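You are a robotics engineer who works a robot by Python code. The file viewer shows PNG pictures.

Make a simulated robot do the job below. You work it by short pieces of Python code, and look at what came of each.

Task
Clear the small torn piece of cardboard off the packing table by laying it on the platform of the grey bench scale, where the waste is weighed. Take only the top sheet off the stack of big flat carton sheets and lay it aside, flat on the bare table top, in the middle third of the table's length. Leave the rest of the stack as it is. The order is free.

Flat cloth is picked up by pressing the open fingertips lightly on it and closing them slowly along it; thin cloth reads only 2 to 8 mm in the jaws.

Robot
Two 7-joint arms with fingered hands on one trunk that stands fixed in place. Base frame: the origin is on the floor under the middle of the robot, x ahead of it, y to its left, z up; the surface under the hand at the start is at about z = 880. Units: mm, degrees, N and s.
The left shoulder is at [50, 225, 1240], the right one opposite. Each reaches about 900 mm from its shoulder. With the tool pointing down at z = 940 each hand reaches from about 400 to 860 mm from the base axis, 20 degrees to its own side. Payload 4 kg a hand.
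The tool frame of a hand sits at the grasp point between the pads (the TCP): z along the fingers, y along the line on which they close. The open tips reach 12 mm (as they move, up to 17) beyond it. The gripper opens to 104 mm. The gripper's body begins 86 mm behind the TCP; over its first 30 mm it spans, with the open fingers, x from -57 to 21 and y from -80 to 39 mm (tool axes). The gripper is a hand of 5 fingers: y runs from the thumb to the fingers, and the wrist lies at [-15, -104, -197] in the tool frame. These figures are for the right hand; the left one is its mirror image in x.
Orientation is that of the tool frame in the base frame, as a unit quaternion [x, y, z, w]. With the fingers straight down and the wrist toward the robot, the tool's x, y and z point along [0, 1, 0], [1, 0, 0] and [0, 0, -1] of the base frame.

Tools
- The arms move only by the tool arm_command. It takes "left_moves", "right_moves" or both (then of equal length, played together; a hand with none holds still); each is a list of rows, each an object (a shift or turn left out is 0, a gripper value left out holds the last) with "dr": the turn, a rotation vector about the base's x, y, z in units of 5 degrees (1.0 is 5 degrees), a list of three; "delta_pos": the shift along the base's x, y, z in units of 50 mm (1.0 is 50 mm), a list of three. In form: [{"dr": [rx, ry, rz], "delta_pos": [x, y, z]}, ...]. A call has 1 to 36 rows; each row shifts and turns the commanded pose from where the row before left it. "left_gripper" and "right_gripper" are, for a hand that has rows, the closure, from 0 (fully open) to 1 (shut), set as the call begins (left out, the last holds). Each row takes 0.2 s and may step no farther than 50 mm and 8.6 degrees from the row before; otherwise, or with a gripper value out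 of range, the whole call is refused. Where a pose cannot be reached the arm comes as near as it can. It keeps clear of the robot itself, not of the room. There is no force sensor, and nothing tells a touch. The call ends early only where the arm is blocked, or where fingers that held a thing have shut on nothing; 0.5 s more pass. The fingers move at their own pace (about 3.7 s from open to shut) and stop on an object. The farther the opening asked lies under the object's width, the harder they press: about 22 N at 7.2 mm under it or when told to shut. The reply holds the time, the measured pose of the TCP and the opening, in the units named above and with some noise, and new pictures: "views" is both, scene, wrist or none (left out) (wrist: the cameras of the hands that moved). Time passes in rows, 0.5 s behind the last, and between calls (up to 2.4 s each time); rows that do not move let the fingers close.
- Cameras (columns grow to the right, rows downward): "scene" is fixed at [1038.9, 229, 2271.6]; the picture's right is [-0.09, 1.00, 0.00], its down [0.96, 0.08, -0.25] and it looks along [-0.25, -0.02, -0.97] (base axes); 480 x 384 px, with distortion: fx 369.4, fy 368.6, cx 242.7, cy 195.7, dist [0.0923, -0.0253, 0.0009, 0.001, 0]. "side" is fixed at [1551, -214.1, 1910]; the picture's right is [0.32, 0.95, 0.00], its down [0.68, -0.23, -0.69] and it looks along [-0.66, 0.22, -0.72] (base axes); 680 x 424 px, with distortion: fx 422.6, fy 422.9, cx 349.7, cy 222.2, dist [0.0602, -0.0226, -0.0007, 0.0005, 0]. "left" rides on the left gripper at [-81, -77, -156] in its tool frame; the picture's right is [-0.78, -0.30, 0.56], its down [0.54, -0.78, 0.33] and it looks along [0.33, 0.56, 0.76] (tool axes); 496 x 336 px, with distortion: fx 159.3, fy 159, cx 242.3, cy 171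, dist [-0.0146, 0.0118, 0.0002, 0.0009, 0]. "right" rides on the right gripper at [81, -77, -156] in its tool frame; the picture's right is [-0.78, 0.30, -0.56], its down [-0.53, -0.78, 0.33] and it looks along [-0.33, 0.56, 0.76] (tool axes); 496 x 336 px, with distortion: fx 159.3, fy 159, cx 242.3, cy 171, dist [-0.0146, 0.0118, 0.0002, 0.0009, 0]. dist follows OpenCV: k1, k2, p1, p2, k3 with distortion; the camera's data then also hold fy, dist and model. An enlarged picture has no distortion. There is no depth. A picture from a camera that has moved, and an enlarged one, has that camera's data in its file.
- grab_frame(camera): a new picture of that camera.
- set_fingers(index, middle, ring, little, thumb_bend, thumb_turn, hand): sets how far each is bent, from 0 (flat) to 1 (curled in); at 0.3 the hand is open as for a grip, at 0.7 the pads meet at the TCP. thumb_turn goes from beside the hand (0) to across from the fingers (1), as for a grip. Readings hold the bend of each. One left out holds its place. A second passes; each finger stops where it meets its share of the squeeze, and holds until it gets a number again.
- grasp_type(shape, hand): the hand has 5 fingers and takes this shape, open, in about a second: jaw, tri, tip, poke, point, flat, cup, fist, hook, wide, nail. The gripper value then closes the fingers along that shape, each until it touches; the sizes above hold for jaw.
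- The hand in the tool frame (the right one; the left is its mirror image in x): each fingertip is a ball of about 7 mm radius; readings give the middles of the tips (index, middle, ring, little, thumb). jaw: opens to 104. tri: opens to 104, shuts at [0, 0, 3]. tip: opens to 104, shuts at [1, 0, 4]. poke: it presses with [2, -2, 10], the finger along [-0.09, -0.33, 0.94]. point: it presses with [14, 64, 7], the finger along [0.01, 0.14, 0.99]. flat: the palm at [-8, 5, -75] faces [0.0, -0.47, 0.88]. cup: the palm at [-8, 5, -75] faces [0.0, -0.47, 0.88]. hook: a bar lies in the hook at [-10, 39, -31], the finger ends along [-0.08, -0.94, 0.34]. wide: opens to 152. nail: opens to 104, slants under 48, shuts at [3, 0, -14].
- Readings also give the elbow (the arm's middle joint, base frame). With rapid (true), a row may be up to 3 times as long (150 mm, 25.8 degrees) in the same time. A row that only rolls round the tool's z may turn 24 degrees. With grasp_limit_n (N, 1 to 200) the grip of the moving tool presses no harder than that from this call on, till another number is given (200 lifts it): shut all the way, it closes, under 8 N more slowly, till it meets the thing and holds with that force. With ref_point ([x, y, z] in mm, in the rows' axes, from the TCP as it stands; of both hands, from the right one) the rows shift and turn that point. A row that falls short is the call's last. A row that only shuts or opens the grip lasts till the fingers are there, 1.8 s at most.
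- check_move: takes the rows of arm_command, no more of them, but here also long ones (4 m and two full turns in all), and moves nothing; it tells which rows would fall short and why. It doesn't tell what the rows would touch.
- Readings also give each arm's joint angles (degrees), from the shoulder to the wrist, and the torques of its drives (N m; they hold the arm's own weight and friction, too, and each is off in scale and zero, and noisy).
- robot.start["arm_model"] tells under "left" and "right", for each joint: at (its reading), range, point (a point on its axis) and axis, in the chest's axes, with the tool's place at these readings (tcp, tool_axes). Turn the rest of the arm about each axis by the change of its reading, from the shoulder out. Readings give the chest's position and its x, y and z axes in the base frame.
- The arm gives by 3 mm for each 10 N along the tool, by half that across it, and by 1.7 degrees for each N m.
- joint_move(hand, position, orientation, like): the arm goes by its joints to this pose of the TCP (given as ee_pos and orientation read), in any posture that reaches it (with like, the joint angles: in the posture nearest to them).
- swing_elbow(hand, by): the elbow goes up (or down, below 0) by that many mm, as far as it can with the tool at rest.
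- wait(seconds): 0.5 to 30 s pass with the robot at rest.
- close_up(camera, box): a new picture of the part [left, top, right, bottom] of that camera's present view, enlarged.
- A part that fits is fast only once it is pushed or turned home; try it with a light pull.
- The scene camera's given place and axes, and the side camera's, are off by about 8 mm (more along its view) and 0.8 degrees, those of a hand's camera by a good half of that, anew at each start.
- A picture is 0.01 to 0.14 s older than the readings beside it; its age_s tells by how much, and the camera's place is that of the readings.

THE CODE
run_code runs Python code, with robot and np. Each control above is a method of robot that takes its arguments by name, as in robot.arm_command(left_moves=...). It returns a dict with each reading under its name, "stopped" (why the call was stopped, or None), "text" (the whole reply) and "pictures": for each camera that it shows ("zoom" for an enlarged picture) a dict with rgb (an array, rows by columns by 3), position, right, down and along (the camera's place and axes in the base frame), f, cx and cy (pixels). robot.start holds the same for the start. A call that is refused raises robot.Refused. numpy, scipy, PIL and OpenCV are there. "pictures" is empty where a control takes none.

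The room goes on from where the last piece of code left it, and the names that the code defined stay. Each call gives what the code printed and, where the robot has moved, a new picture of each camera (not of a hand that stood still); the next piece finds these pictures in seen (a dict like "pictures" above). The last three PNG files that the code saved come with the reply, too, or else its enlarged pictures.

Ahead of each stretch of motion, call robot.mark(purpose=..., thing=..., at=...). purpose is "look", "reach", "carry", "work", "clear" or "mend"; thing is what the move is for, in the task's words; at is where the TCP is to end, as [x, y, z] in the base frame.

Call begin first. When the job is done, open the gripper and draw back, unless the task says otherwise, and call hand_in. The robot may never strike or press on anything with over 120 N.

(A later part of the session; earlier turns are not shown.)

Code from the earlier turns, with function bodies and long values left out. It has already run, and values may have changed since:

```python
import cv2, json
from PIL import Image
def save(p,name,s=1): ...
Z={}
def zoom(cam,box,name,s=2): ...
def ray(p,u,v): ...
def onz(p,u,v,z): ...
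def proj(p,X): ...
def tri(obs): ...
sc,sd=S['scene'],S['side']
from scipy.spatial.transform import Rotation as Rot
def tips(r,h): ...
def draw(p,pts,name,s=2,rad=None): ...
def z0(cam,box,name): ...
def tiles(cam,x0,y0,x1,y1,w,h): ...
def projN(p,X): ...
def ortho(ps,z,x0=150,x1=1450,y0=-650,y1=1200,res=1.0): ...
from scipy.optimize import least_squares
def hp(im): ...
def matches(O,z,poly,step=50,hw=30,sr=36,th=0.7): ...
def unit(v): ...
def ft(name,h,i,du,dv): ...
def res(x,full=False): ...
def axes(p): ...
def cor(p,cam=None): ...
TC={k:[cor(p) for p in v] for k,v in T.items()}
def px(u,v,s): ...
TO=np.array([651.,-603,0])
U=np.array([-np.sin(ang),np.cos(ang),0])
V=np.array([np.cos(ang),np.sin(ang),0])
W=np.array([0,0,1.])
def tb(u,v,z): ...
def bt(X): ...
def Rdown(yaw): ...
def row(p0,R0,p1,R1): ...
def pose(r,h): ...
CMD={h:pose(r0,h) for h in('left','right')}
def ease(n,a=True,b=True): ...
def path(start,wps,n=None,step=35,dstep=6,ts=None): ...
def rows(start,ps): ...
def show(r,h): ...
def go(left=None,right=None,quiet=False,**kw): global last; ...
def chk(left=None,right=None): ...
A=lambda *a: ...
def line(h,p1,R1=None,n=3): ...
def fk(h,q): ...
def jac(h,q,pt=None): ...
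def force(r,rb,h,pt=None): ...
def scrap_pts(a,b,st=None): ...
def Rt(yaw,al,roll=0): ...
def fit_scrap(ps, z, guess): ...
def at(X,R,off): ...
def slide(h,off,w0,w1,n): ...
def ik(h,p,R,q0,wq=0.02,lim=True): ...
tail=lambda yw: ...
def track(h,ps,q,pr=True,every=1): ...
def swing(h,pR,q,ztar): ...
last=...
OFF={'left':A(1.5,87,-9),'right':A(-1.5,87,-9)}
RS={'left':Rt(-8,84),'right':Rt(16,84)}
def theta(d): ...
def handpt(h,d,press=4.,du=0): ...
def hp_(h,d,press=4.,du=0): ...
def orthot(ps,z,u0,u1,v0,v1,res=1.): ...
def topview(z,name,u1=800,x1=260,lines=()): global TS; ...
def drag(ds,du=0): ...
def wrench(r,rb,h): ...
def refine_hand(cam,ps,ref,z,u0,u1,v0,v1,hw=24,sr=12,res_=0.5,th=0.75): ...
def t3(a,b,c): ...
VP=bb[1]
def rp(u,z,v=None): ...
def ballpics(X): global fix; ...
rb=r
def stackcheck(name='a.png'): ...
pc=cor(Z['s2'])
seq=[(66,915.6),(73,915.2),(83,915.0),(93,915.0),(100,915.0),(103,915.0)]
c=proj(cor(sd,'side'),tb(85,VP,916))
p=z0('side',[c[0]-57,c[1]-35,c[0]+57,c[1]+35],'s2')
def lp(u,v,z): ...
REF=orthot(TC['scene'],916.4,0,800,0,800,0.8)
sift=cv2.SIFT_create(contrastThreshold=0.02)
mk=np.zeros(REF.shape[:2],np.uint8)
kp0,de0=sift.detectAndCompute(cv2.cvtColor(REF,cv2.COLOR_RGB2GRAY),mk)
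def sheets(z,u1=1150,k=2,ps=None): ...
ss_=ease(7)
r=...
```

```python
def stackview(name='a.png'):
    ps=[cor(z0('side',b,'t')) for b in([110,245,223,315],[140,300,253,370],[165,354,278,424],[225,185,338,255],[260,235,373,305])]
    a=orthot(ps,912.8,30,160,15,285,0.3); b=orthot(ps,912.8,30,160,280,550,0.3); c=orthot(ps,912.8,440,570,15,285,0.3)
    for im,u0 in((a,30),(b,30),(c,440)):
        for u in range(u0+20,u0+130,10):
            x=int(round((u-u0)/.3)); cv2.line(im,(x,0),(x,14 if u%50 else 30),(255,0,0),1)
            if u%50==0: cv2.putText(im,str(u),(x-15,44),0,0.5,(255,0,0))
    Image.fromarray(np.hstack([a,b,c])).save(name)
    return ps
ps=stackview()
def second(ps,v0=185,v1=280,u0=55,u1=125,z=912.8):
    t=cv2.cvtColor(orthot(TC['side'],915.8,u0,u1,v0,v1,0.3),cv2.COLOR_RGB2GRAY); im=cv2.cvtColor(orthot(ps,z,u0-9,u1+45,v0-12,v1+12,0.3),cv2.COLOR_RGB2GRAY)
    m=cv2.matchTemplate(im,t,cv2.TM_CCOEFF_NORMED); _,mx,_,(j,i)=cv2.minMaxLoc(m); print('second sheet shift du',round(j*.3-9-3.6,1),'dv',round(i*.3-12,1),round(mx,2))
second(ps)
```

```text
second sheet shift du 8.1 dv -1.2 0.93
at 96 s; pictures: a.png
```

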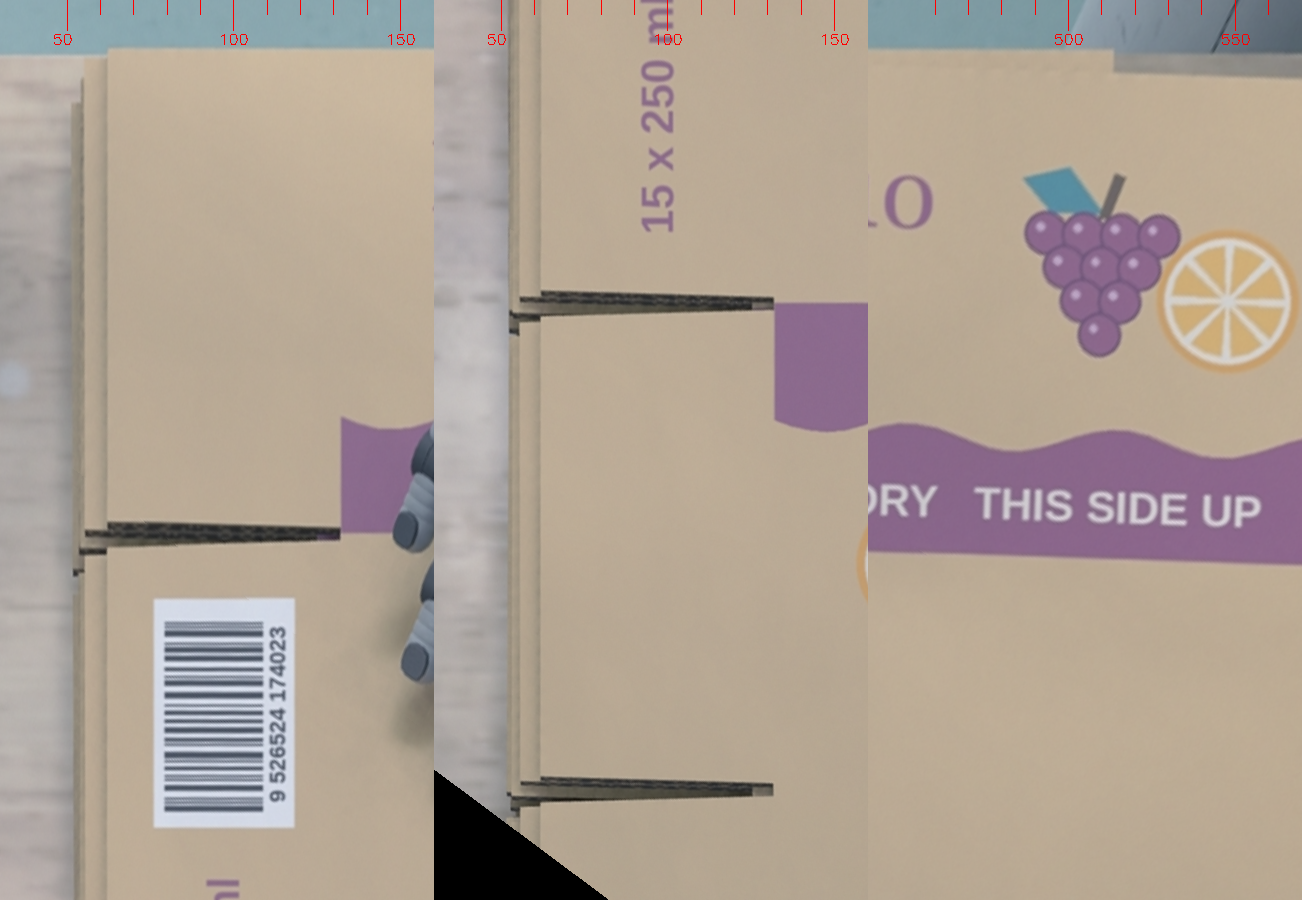

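```python
IX2=A(15.9,85.8,-15.4); UE=513.5
def rp2(u,v,z,yw=20): return at(tb(u,v,z),Rt(yw,86),IX2)
b0=bt(CMD['right'][0]+CMD['right'][1]@IX2); l0=bt(CMD['left'][0]+CMD['left'][1]@OFF['left']); print(b0,l0)
ths=[0,0.3,1.5,3.5,6,8.5,10.5,11.8,12.5]; yws=[-14,-9,-2,5,11,16,19,20,20]; vs=[243,246,254,266,280,293,303,308,310]
Rr_,Ll=[],[]
for i,(t_,yw,v) in enumerate(zip(ths,yws,vs)):
    t_=np.radians(t_); ze=914.3+306.5*np.sin(t_); ue=UE-306.5*np.cos(t_)
    Rr_.append(rp2(ue-(10 if i==0 else 12.5),v,ze+[7,10,9,7,4,1,-2,-5,-6][i],yw))
    Ll.append(lp(l0[0],l0[1],912.8-92*np.sin(t_)+8.7*np.cos(t_)-min(3+i*.5,5)))
c=chk(left=Ll,right=Rr_); print(c)
if c.startswith('every'):
    r=go(left=Ll,right=Rr_)
    for h in('left','right'): print(h,bt(tips(r,h))[:2])
    c=proj(cor(sd,'side'),tb(210,310,976)); p=z0('side',[c[0]-57,c[1]-35,c[0]+57,c[1]+35],'s2'); draw(cor(p),[tb(215-(v-243)*.0365,v,982+(v-243)*.008) for v in range(150,480,20)],'b.png',1.5)
    p=z0('right',[190,90,310,190],'r2'); draw(cor(p),[tb(215-(v-243)*.0365,v,982+(v-243)*.008) for v in range(150,480,20)],'a.png',2.5)
```

```text
[202.17 241.86 917.84] [613.  263.  918.5]
right hand would fall short: row 8 (row 8: the arm is stretched; short by 7.0 mm and 1.0 degrees; no clear posture reaches the last pose from here; it does with the tool turned by [-13.0, -27.0, -1.0] degrees about the base axes)
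left fingertips at the last pose, as now bent (base frame): [[706.0, 51.0, 898.0], [720.0, 67.0, 899.0], [723.0, 90.0, 910.0], [705.0, 115.0, 921.0], [672.0, 25.0, 931.0]]
right fingertips at the last pose, as now bent (base frame): [[886.0, -315.0, 974.0], [912.0, -334.0, 979.0], [910.0, -357.0, 983.0], [894.0, -384.0, 993.0], [733.0, -277.0, 1011.0]]
at 96 s; pictures: scene, side
```

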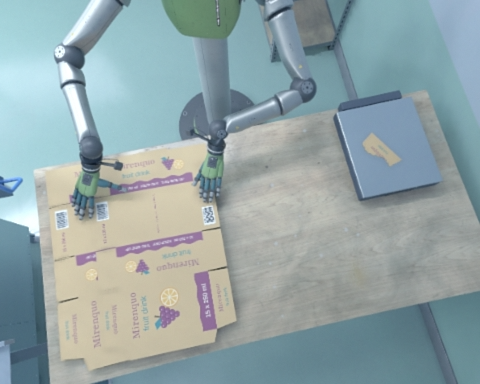

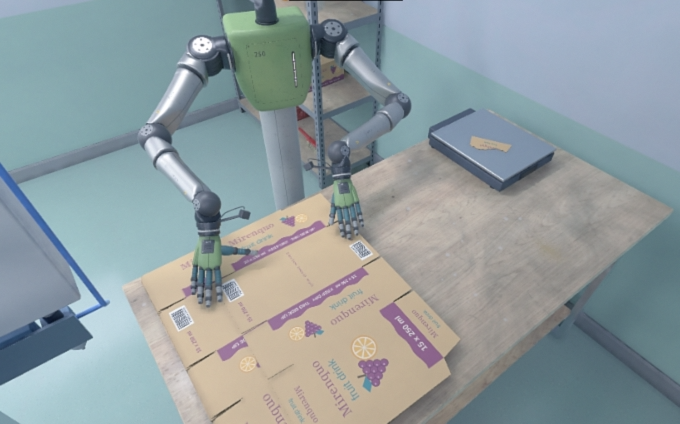

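```python
vs=[243,245,250,258,267,275,281,284,285]
Rr_,Ll=[],[]
for i,(t_,yw,v) in enumerate(zip(ths,yws,vs)):
    t_=np.radians(t_); ze=914.3+306.5*np.sin(t_); ue=UE-306.5*np.cos(t_)
    Rr_.append(rp2(ue-(10 if i==0 else 12.5),v,ze+[7,10,9,7,4,1,-2,-5,-6][i],yw))
    Ll.append(lp(l0[0],l0[1],912.8-92*np.sin(t_)+8.7*np.cos(t_)-min(3+i*.5,5)))
c=chk(left=Ll,right=Rr_); print(c)
if c.startswith('every'):
    r=go(left=Ll,right=Rr_)
    for h in('left','right'): print(h,bt(tips(r,h))[:2])
    c=proj(cor(sd,'side'),tb(210,285,976)); p=z0('side',[c[0]-57,c[1]-35,c[0]+57,c[1]+35],'s2'); draw(cor(p),[tb(215-(v-243)*.0365,v,982+(v-243)*.008) for v in range(150,480,20)],'b.png',1.5)
    p=z0('right',[190,90,310,190],'r2'); draw(cor(p),[tb(215-(v-243)*.0365,v,982+(v-243)*.008) for v in range(150,480,20)],'a.png',2.5)
```

```text
every row is in reach
left fingertips at the last pose, as now bent (base frame): [[706.0, 51.0, 898.0], [720.0, 67.0, 899.0], [723.0, 90.0, 910.0], [705.0, 115.0, 921.0], [672.0, 25.0, 931.0]]
right fingertips at the last pose, as now bent (base frame): [[862.0, -323.0, 974.0], [888.0, -342.0, 979.0], [886.0, -365.0, 983.0], [871.0, -392.0, 993.0], [710.0, -285.0, 1011.0]]
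left pos [627.1  71.6 879. ] err [ 0.2  -0.25  0.6 ] rot err [-0.03 -0.58 -0.04] open 38.7 bend [0.1, 0.08, 0.03, 0.03, 0.33, 0.06]
  tips [[-9.3, 84.5, -12.0], [4.1, 94.8, -10.3], [31.9, 95.1, -21.7], [53.2, 74.1, -33.4], [-39.4, 56.4, -45.8]]
  q [59.5, 29.4, -77.0, 91.7, 26.5, -63.1, 61.5] tau [11.34, -0.87, 7.01, 0.95, -0.44, 0.31, -0.01] elbow [326.3, 380.1, 1087.0]
right pos [ 785.7 -366.5  953.2] err [ 0.17  0.24 -0.09] rot err [-0.23  0.18 -0.37] open 142.0 bend [0.07, 0.0, 0.0, 0.03, 0.34, 0.16]
  tips [[22.0, 87.0, -14.9], [-11.4, 106.1, -19.1], [-31.3, 97.8, -22.9], [-51.4, 74.0, -35.4], [103.3, -40.6, -62.1]]
  q [73.9, 29.9, -60.8, 29.9, 83.9, -51.0, -29.8] tau [21.66, 0.56, 3.04, 4.38, 0.47, 0.83, 0.09] elbow [353.7, -384.3, 1167.1]
left [[604.17 256.25 900.59]
 [611.63 271.51 900.09]]
right [[207.58 286.51 973.71]
 [174.73 306.21 979.24]]
at 98 s; pictures: scene, right, left, side, b.png, a.png
```

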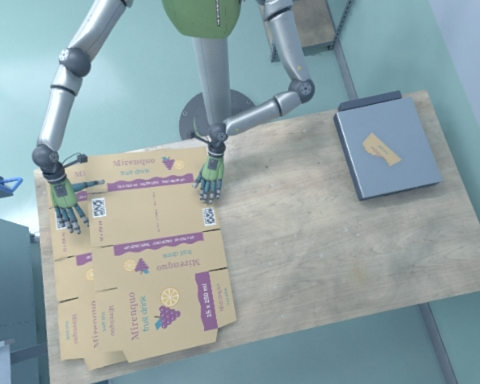

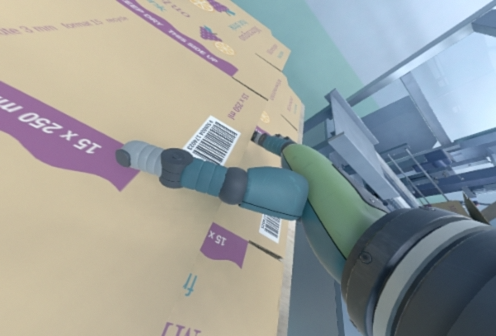

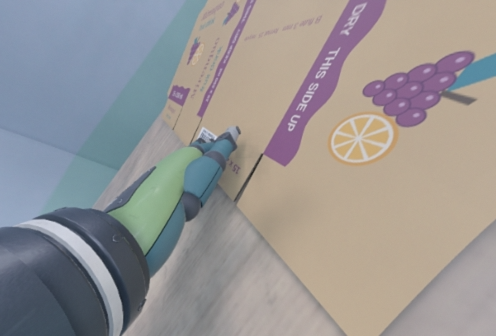

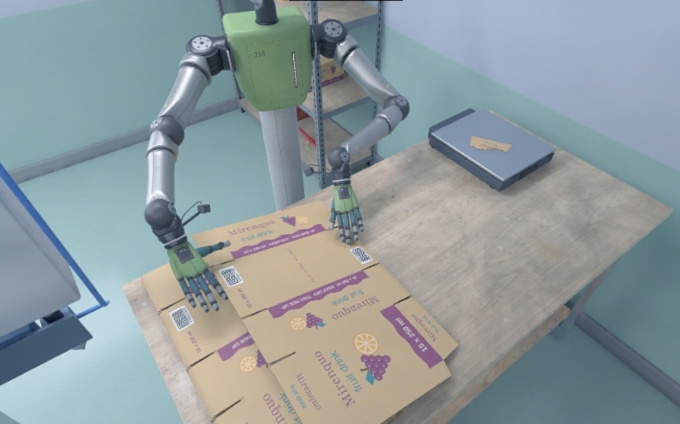

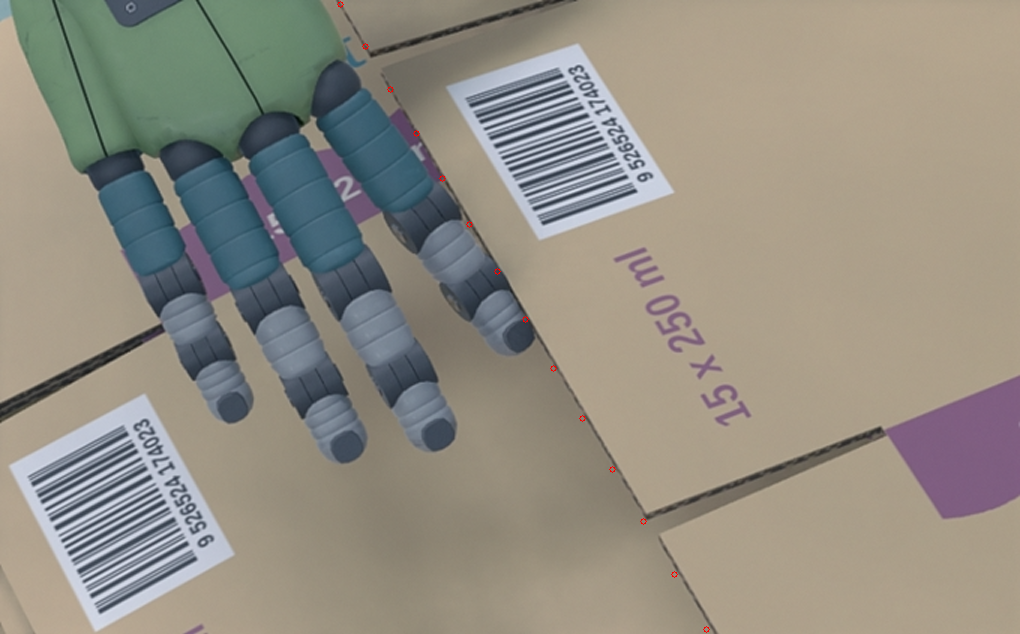

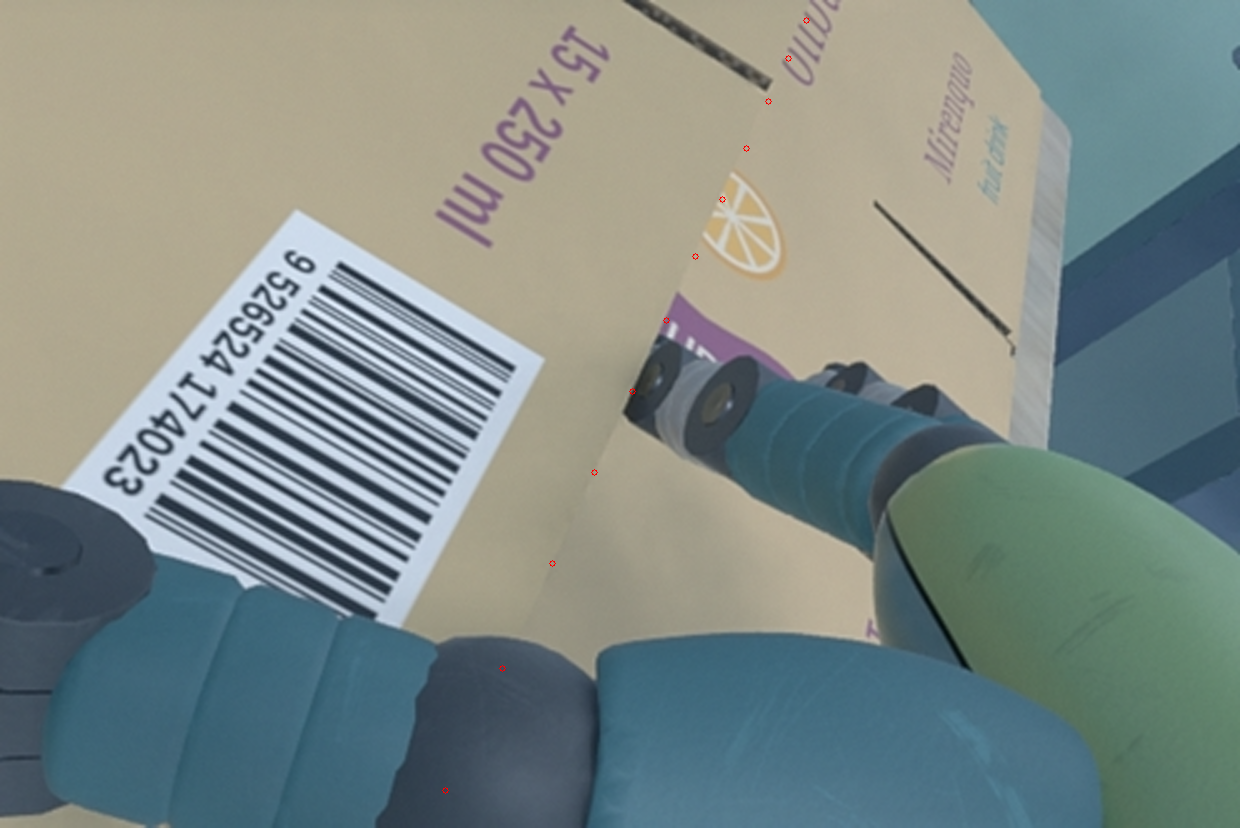

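```python
def model(s):
    f=min(1,s/140); xp=max(308-s,0); th=np.arcsin(32.8/(451.5-xp+8.7*(1-f))); ex=max(0,s-308)
    ue=UE-xp*np.cos(th)+ex; ze=914.3+xp*np.sin(th)
    return ue,ze,UE+(404-xp)*np.cos(th)+5.8+ex,263-13*f,912.8-(400-xp)*np.sin(th)+8.7*np.cos(th)
def both(s,press=5.5,zmin=921.):
    ue,ze,ul,vl,zl=model(s); return lp(ul,vl,zl-press),rp2(ue-8.5,285,max(ze-6,zmin))
seq=[both(s) for s in np.r_[2,2+148*ease(9)]]
c=chk(left=[x[0] for x in seq],right=[x[1] for x in seq]); print(c.split('\n')[0])
if c.startswith('every'):
    r=go(left=[x[0] for x in seq],right=[x[1] for x in seq])
    for h in('left','right'): print(h,bt(tips(r,h))[:2])
    ue,ze,*_=model(150); print(ue,ze)
    second(stackview('c.png'))
    c=proj(cor(sd,'side'),tb(ue,285,ze)); p=z0('side',[c[0]-57,c[1]-35,c[0]+57,c[1]+35],'s2'); draw(cor(p),[tb(ue,v,ze+1.5) for v in range(150,480,20)],'b.png',1.5)
    p=z0('right',[190,90,310,190],'r2'); draw(cor(p),[tb(ue,v,ze+1.5) for v in range(150,480,20)],'a.png',2)
```

```text
every row is in reach
left pos [568.6 213.4 874.8] err [0.75 2.23 3.88] rot err [-0.16 -1.14  0.2 ] open 38.1 bend [0.07, 0.1, 0.03, 0.03, 0.33, 0.06]
  tips [[-11.2, 87.3, -13.9], [7.0, 92.0, -7.3], [31.9, 95.1, -21.7], [53.2, 74.1, -33.4], [-39.4, 56.4, -45.8]]
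  q [53.9, 53.2, -75.6, 107.2, 27.9, -54.3, 60.1] tau [6.97, 1.11, 5.28, 1.49, 0.16, 0.31, -0.04] elbow [233.1, 492.9, 1109.7]
right pos [ 741.1 -227.5  904. ] err [ 0.86  0.21 -0.61] rot err [-0.06  0.21 -0.53] open 143.3 bend [0.06, 0.0, 0.0, 0.03, 0.34, 0.16]
  tips [[21.1, 87.9, -16.3], [-11.4, 106.1, -19.1], [-31.3, 97.8, -22.9], [-51.4, 74.0, -35.4], [103.3, -40.6, -62.1]]
  q [66.3, 33.5, -70.1, 61.1, 64.9, -45.3, 7.5] tau [20.14, -1.44, 6.22, 4.98, 0.31, 1.24, -0.11] elbow [330.2, -404.1, 1126.1]
left [[754.7  245.99 899.46]
 [768.69 258.86 893.5 ]]
right [[352.39 288.03 926.07]
 [320.35 306.82 930.06]]
356.48973960800174 931.9572402044292
second sheet shift du 8.4 dv -1.2 0.93
at 101 s; pictures: scene, right, left, side, c.png, b.png, a.png
```

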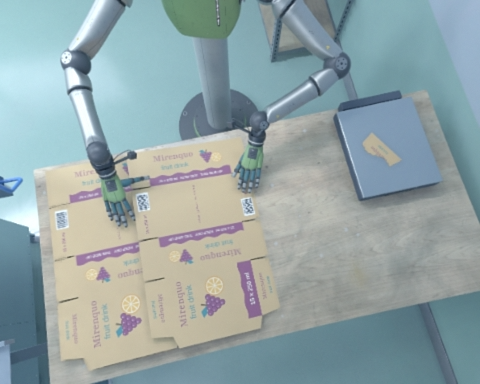

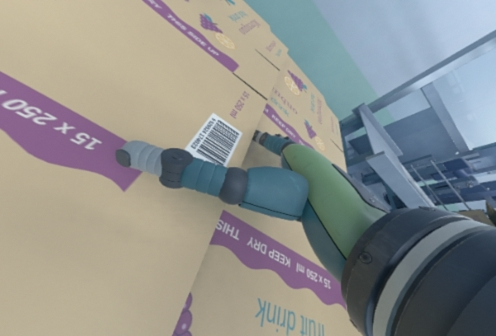

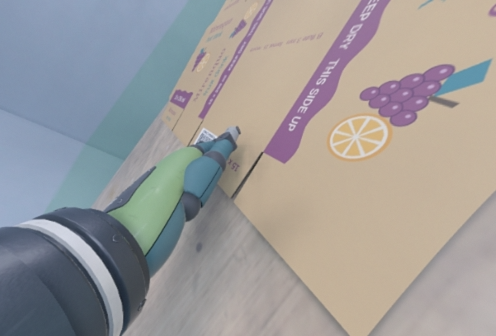

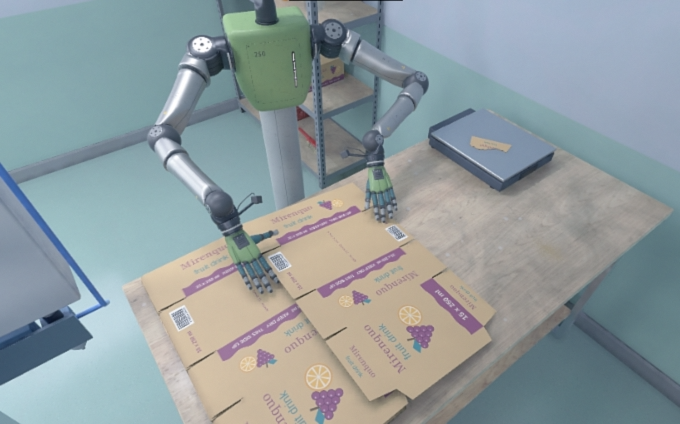

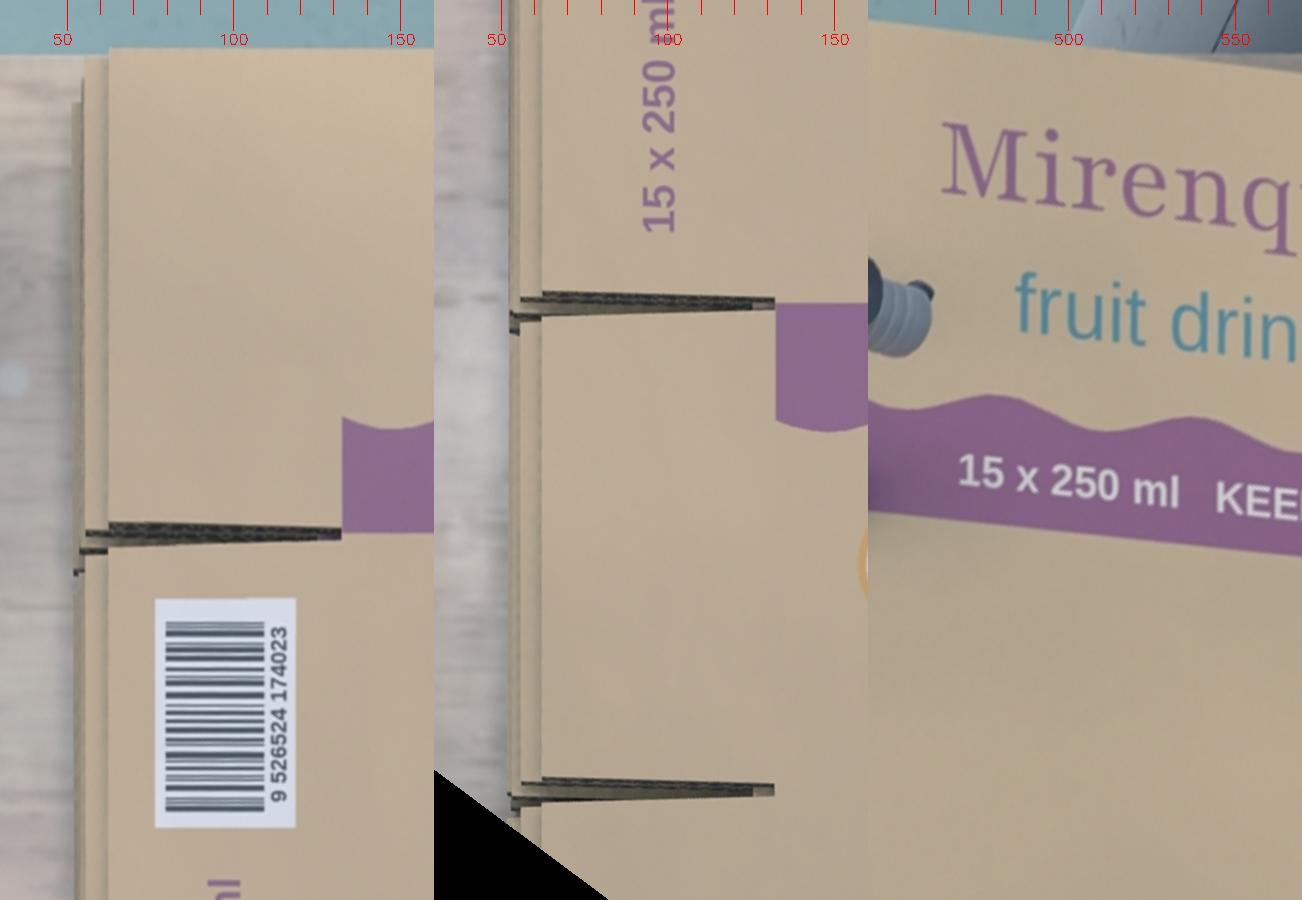

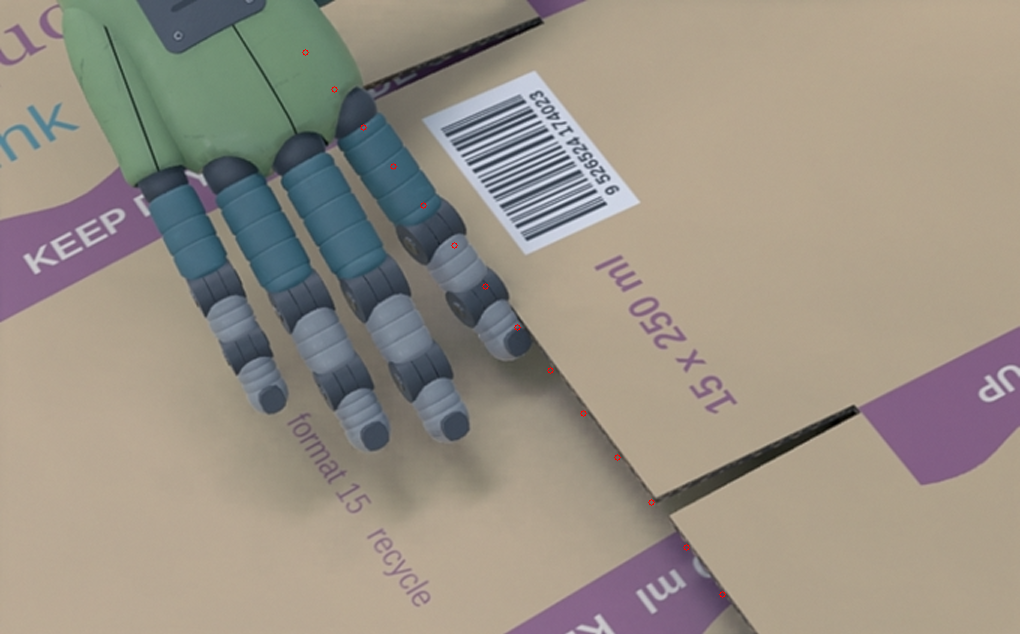

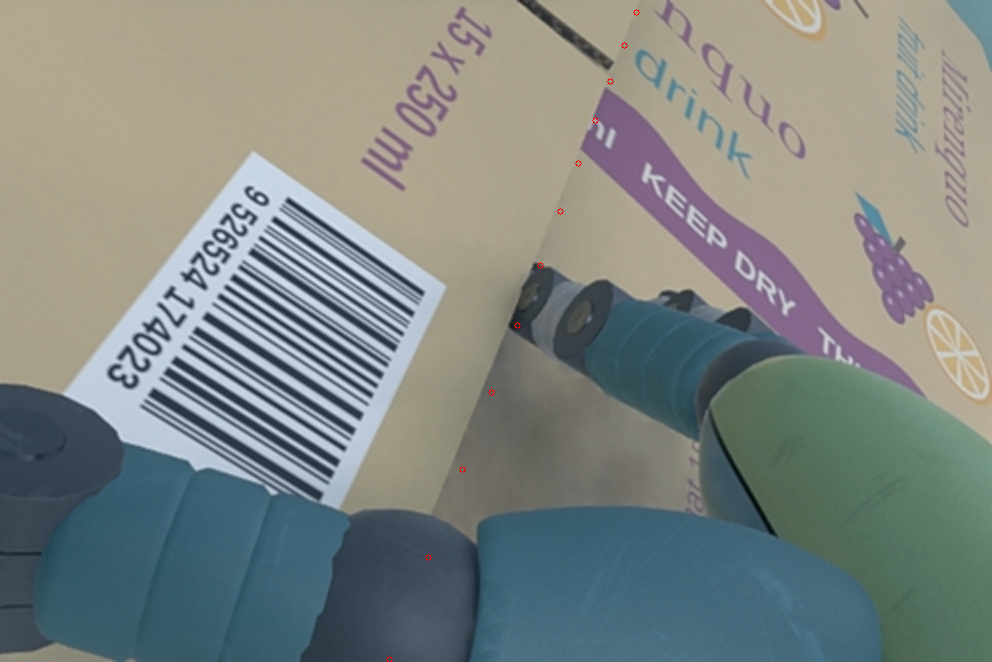

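```python
def ortho_tilt(ps,th,u1=1150,res=0.8):
    us=np.arange(0,u1,res); vs=np.arange(0,800,res)
    X=TO+(UE+(us-UE)*np.cos(th))[None,:,None]*U+vs[:,None,None]*V+(916.4-(us-UE)*np.sin(th))[None,:,None]*W
    out=np.zeros(X.shape[:2]+(3,),np.uint8); best=np.zeros(X.shape[:2])
    for p in ps:
        u,v=projN(p,X); H,W_=p['rgb'].shape[:2]; m=np.minimum(np.minimum(u,W_-1-u),np.minimum(v,H-1-v))
        im=cv2.remap(np.array(p['rgb']).astype(np.uint8),u.astype(np.float32),v.astype(np.float32),cv2.INTER_LINEAR); k=m>best; out[k]=im[k]; best[k]=m[k]
    return out
TS=[cor(p) for p in tiles('scene',100,100,330,384,160,128)]
im=ortho_tilt(TS,np.arcsin(32.8/293.5)); kp,de=sift.detectAndCompute(cv2.cvtColor(im,cv2.COLOR_RGB2GRAY),None)
ms=[m[0] for m in cv2.BFMatcher().knnMatch(de,de0,k=2) if m[0].distance<0.85*m[1].distance]
a_=np.float32([kp0[m.trainIdx].pt for m in ms])*.8; b_=np.float32([kp[m.queryIdx].pt for m in ms])*.8
M,inl=cv2.estimateAffinePartial2D(a_,b_,ransacReprojThreshold=1.5,maxIters=20000); rot=np.degrees(np.arctan2(M[1,0],M[0,0])); sh=M@A(276,391,1)-A(276,391); print(inl.sum(),rot,sh)
ss_=150+172*ease(11)
seq=[both(s,press=np.interp(s,[150,250,310],[5,5.5,7.5]),zmin=np.interp(s,[230,285],[921,919])) for s in ss_]
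c=chk(left=[x[0] for x in seq],right=[x[1] for x in seq]); print(c.split('\n')[0])
if c.startswith('every') and abs(rot)<2.2 and abs(sh[1])<15:
    r=go(left=[x[0] for x in seq],right=[x[1] for x in seq])
    for h in('left','right'): print(h,bt(tips(r,h))[:2])
    second(stackview('c.png'))
    topview(883.5,'a.png',u1=1150,x1=340,lines=(533,1067)); sheets(883.5,k=2)
```

```text
696 0.8071799865699935 [305.98   3.7 ]
every row is in reach
left pos [516.3 376.9 870.7] err [1.86 1.73 3.76] rot err [-0.21 -0.73  0.12] open 37.6 bend [0.06, 0.08, 0.03, 0.03, 0.33, 0.06]
  tips [[-12.0, 89.1, -16.3], [5.6, 95.4, -9.0], [31.9, 95.1, -21.7], [53.2, 74.1, -33.4], [-39.4, 56.4, -45.8]]
  q [50.2, 76.9, -77.0, 108.2, 38.7, -32.2, 49.0] tau [4.23, 4.45, 5.27, 0.7, 0.03, 0.02, 0.0] elbow [130.1, 561.8, 1181.2]
right pos [688.1 -64.7 897.1] err [ 0.82  0.4  -0.55] rot err [ 0.07 -0.18 -0.12] open 140.9 bend [0.06, 0.0, 0.0, 0.03, 0.34, 0.16]
  tips [[23.5, 85.9, -15.3], [-11.4, 106.1, -19.1], [-31.3, 97.8, -22.9], [-51.4, 74.0, -35.4], [103.3, -40.6, -62.1]]
  q [65.0, 24.5, -75.0, 75.2, 44.0, -52.8, 36.6] tau [17.91, -1.71, 4.93, 3.51, -0.07, 0.59, -0.05] elbow [346.5, -353.1, 1108.6]
left [[924.85 248.01 897.38]
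 [937.56 262.1  890.84]]
right [[526.56 285.73 918.65]
 [492.31 306.71 923.91]]
second sheet shift du 8.4 dv -1.2 0.93
z 883.5 n 779 scale 1.0219 rot 0.27 centre shift [ 2.14 -5.38] at [255. 418.] shift [ 2.01 -5.48]
z 883.5 n 474 scale 1.011 rot 2.11 centre shift [466.47   6.08] at [272. 481.] shift [463.18   5.88]
at 104 s; pictures: scene, right, left, side, c.png, a.png
```

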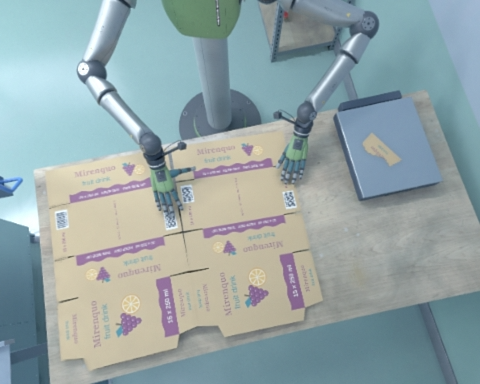

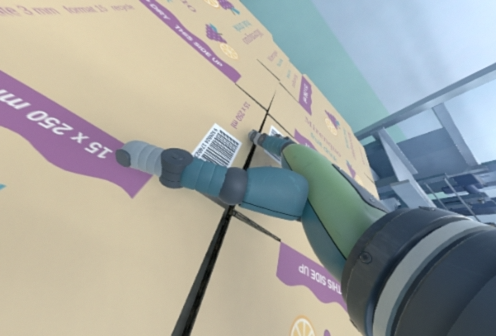

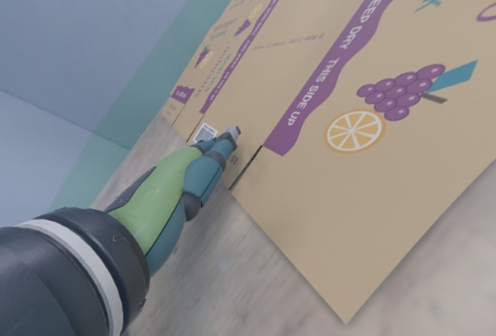

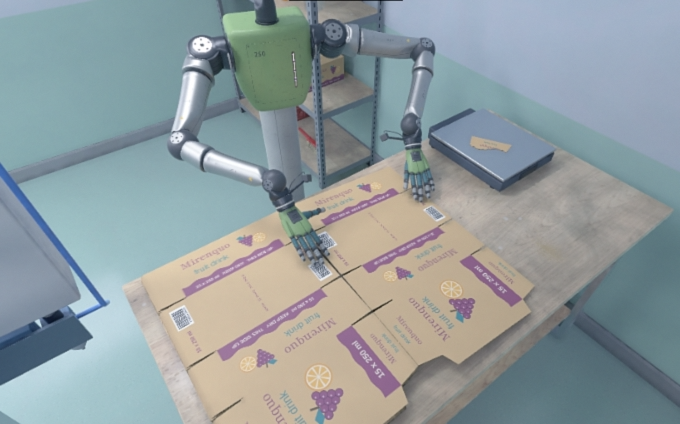

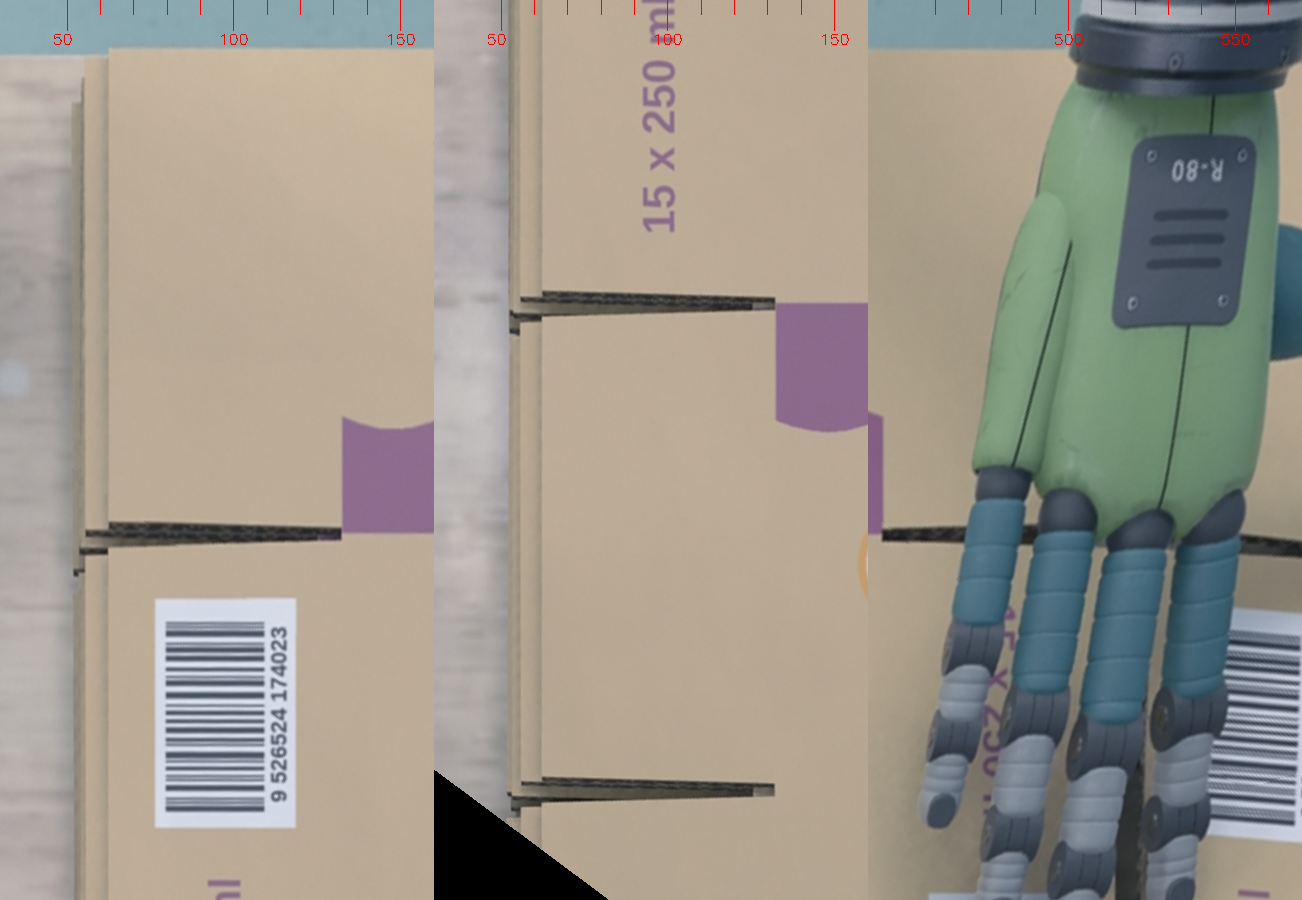

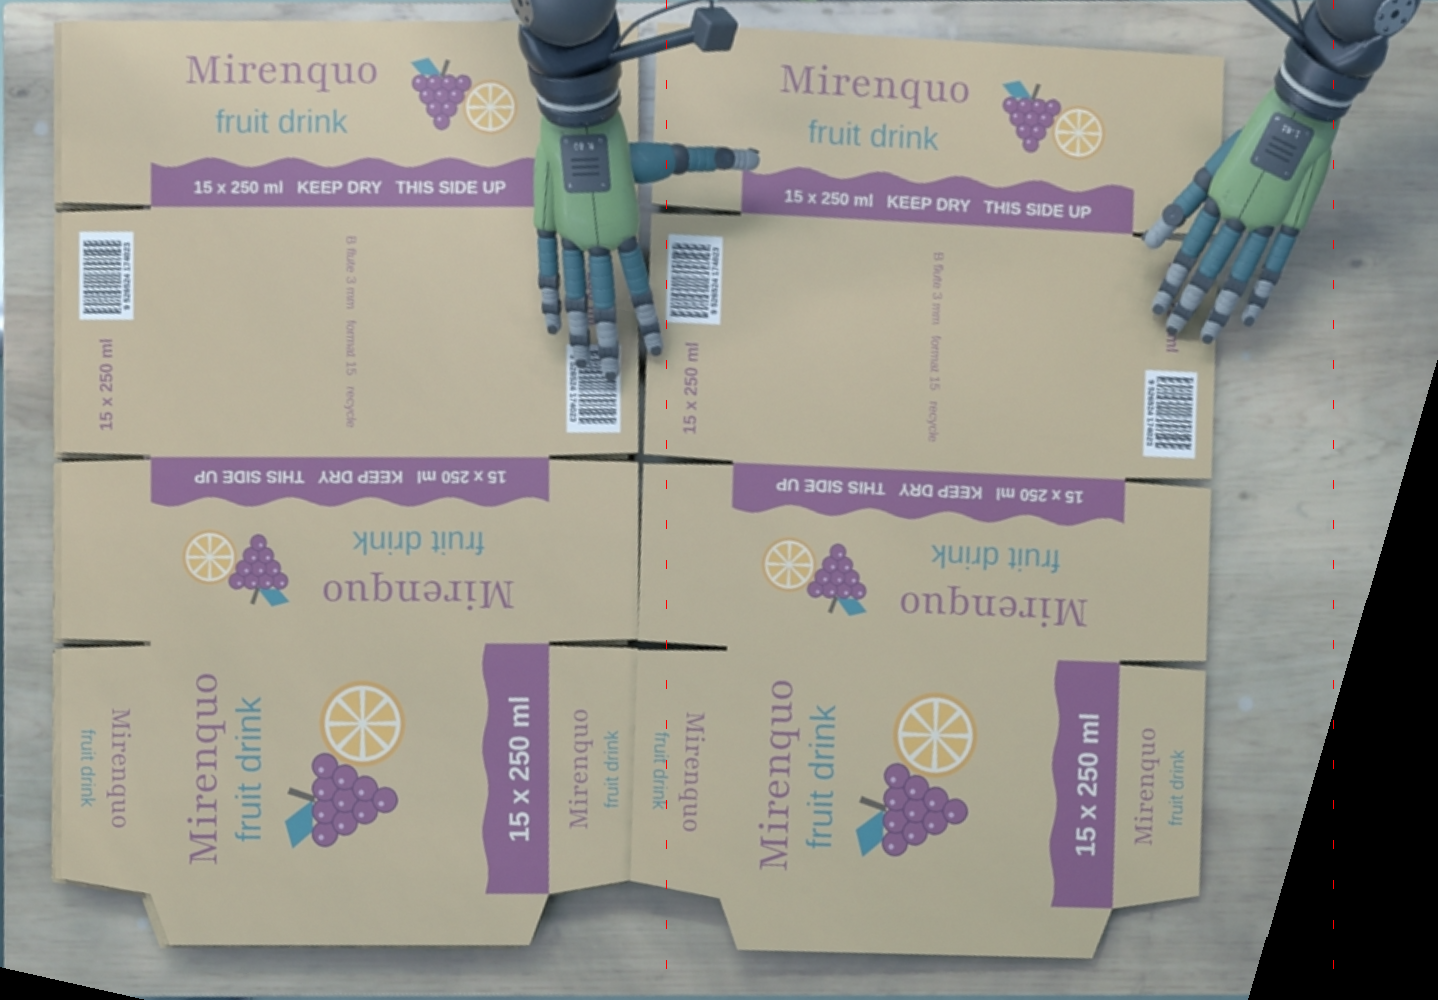

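```python
def sheet3d():
    out=[]
    for cam,bx,w,h in(('scene',(170,120,340,345),120,96),('side',(285,165,540,400),170,106)):
        ps=[cor(p) for p in tiles(cam,*bx,w,h)]; im=orthot(ps,895,500,1150,0,800,0.8); im[:,:25]=0
        kp,de=sift.detectAndCompute(cv2.cvtColor(im,cv2.COLOR_RGB2GRAY),None)
        ms=[m[0] for m in cv2.BFMatcher().knnMatch(de,de0,k=2) if m[0].distance<0.85*m[1].distance]
        a=np.float32([kp0[m.trainIdx].pt for m in ms])*.8; b=np.float32([kp[m.queryIdx].pt for m in ms])*.8+[500,0]
        H,inl=cv2.findHomography(a,b,cv2.RANSAC,1.2); k=inl.ravel()>0; out.append((a[k],b[k],bt(ps[0]['position'])))
    def tf(x,a):
        R=Rot.from_rotvec(np.radians(x[3:])).as_matrix(); return np.c_[a-[276,391],np.zeros(len(a))]@R.T+x[:3]
    def f(x):
        e=[]
        for a,b,C in out:
            P=tf(x,a); e.append(((C+(P-C)*((895-C[2])/(P[:,2]-C[2]))[:,None])[:,:2]-b).ravel())
        return np.concatenate(e)
    s=least_squares(f,[750,391,895,0,0,0],loss='soft_l1'); print([len(o[0]) for o in out],s.x,np.median(np.abs(s.fun)))
    print(tf(s.x,A([50,31],[50.5,285],[52,703],[138,753],[425,753],[503,700],[501,31],[452,250])).round(1)); return s.x
x3=sheet3d()
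t=tips(last,'right')[0]
c=proj(cor(sd,'side'),t); p=z0('side',[c[0]-57,c[1]-35,c[0]+57,c[1]+35],'s2'); save(p,'b.png',1.5)
p=z0('right',[210,110,300,170],'r2'); save(p,'a.png',2)
t=tips(last,'left')[0]
c=proj(cor(sd,'side'),t); p=z0('side',[c[0]-45,c[1]-30,c[0]+50,c[1]+30],'s2'); save(p,'c.png',1.5)
```

```text
[571, 486] [742.06 398.72 899.9    0.19   4.04   2.02] 0.11025055876262968
[[529.4  30.9 914.1]
 [521.  284.8 915.3]
 [507.8 702.6 917.1]
 [591.8 755.6 911.3]
 [877.9 765.8 891.1]
 [957.5 715.6 885.4]
 [979.   46.9 882.4]
 [922.5 264.  886.9]]
at 104 s; pictures: b.png, a.png, c.png
```

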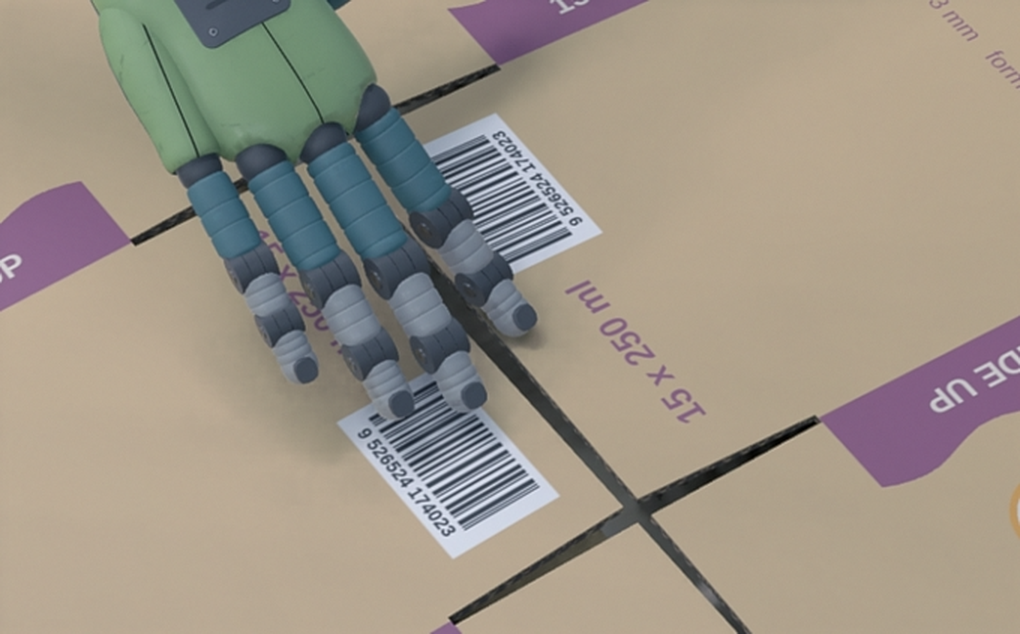

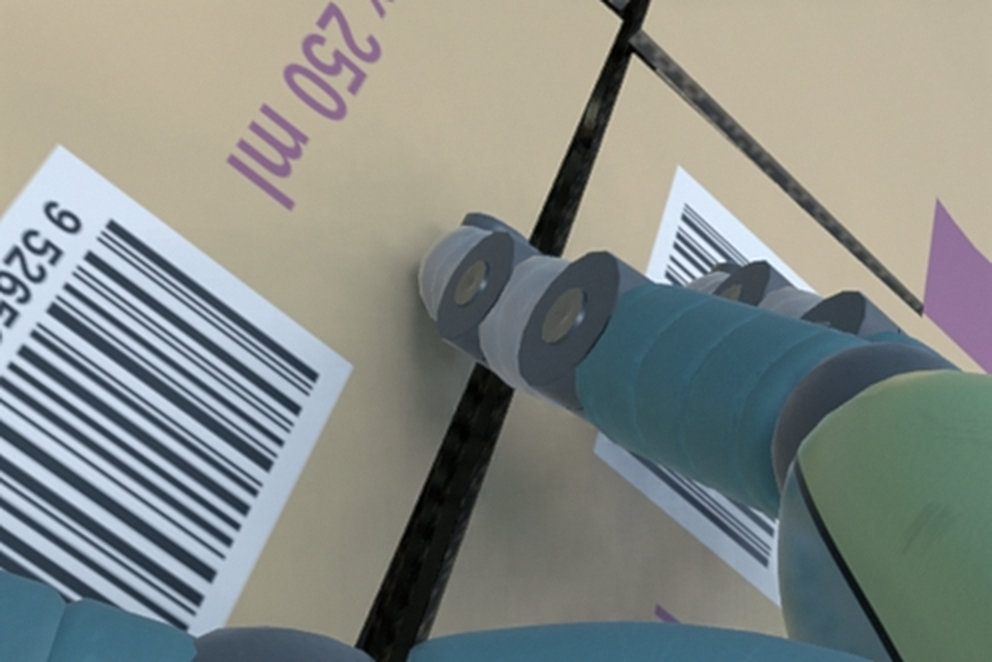

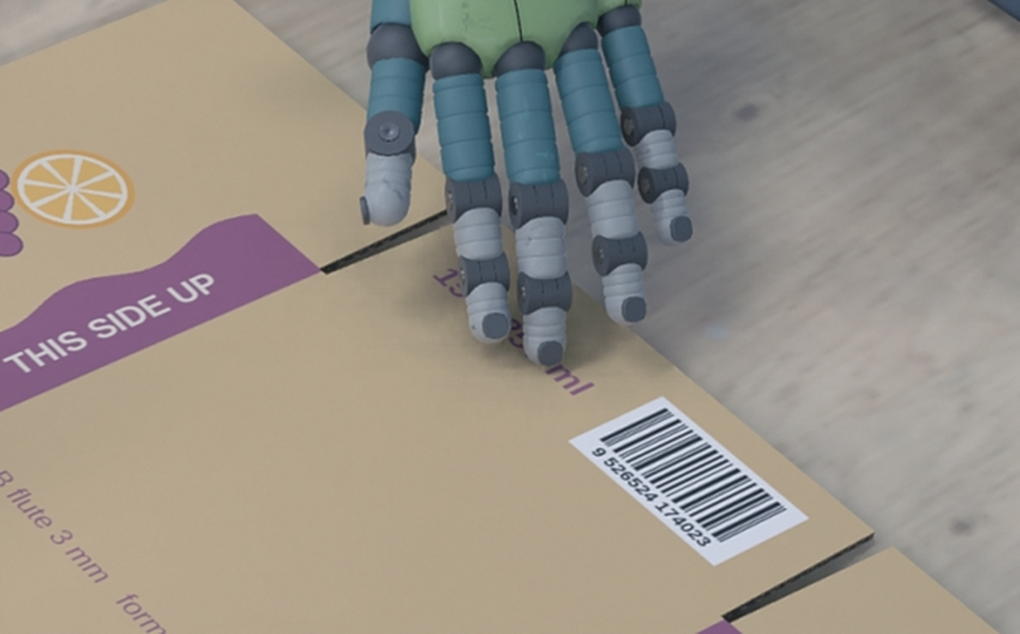

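```python
IL=A(-8.4,76,-6.3)
for yw,al,v in((-18,84,390),(-18,80,390),(-25,82,390),(-18,82,385)):
    Rl=Rt(yw,al,-8); li=lambda u,v,z: at(tb(u,v,z),Rl,IL)
    pl0=CMD['left']; n=18
    apL=path(pl0,[(pl0[0]+A(0,0,30),pl0[1]),li(560,v-15,965),li(508,v,931)],n=n,ts=[0,.1,.87,1])
    pr0=CMD['right']; apR=path(pr0,[(pr0[0]+A(0,0,35),pr0[1]),(A(600,-370,1060),Rt(12,86))],n=n,ts=[0,.12,1])
    tl=[li(508,v,916),li(524,v,912),li(513,v,910),li(518,v,882),li(570,v+8,882)]
    print(yw,al,v,chk(left=apL+tl,right=apR+[apR[-1]]*5).split('\n')[0])
    q=track('left',apL+tl[:4],last['left_joint angles'],pr=False); print(q.round(0))
    p_,R_=li(518,v,887.4); print(bt(p_+A([11,106,-19],[31.3,97.8,-23],[53,74,-34],[-39.4,56.4,-45.8])@R_.T).round(0).tolist())
```

```text
-18 84 390 every row is in reach
[ 69.   2. -71.  24.  71. -35.   3.]
[[519.0, 426.0, 900.0], [540.0, 431.0, 901.0], [573.0, 424.0, 906.0], [511.0, 356.0, 929.0]]
-18 80 390 every row is in reach
[ 67.   5. -73.  31.  67. -30.  10.]
[[519.0, 425.0, 902.0], [541.0, 430.0, 902.0], [574.0, 422.0, 906.0], [513.0, 354.0, 927.0]]
-25 82 390 every row is in reach
[ 70.  -1. -65.  14.  85. -35. -22.]
[[515.0, 425.0, 901.0], [536.0, 433.0, 901.0], [569.0, 430.0, 906.0], [516.0, 354.0, 928.0]]
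-18 82 385 every row is in reach
[ 68.   5. -73.  32.  67. -33.  10.]
[[519.0, 420.0, 901.0], [541.0, 425.0, 901.0], [574.0, 418.0, 906.0], [512.0, 350.0, 928.0]]
at 104 s; pictures: scene, side
```

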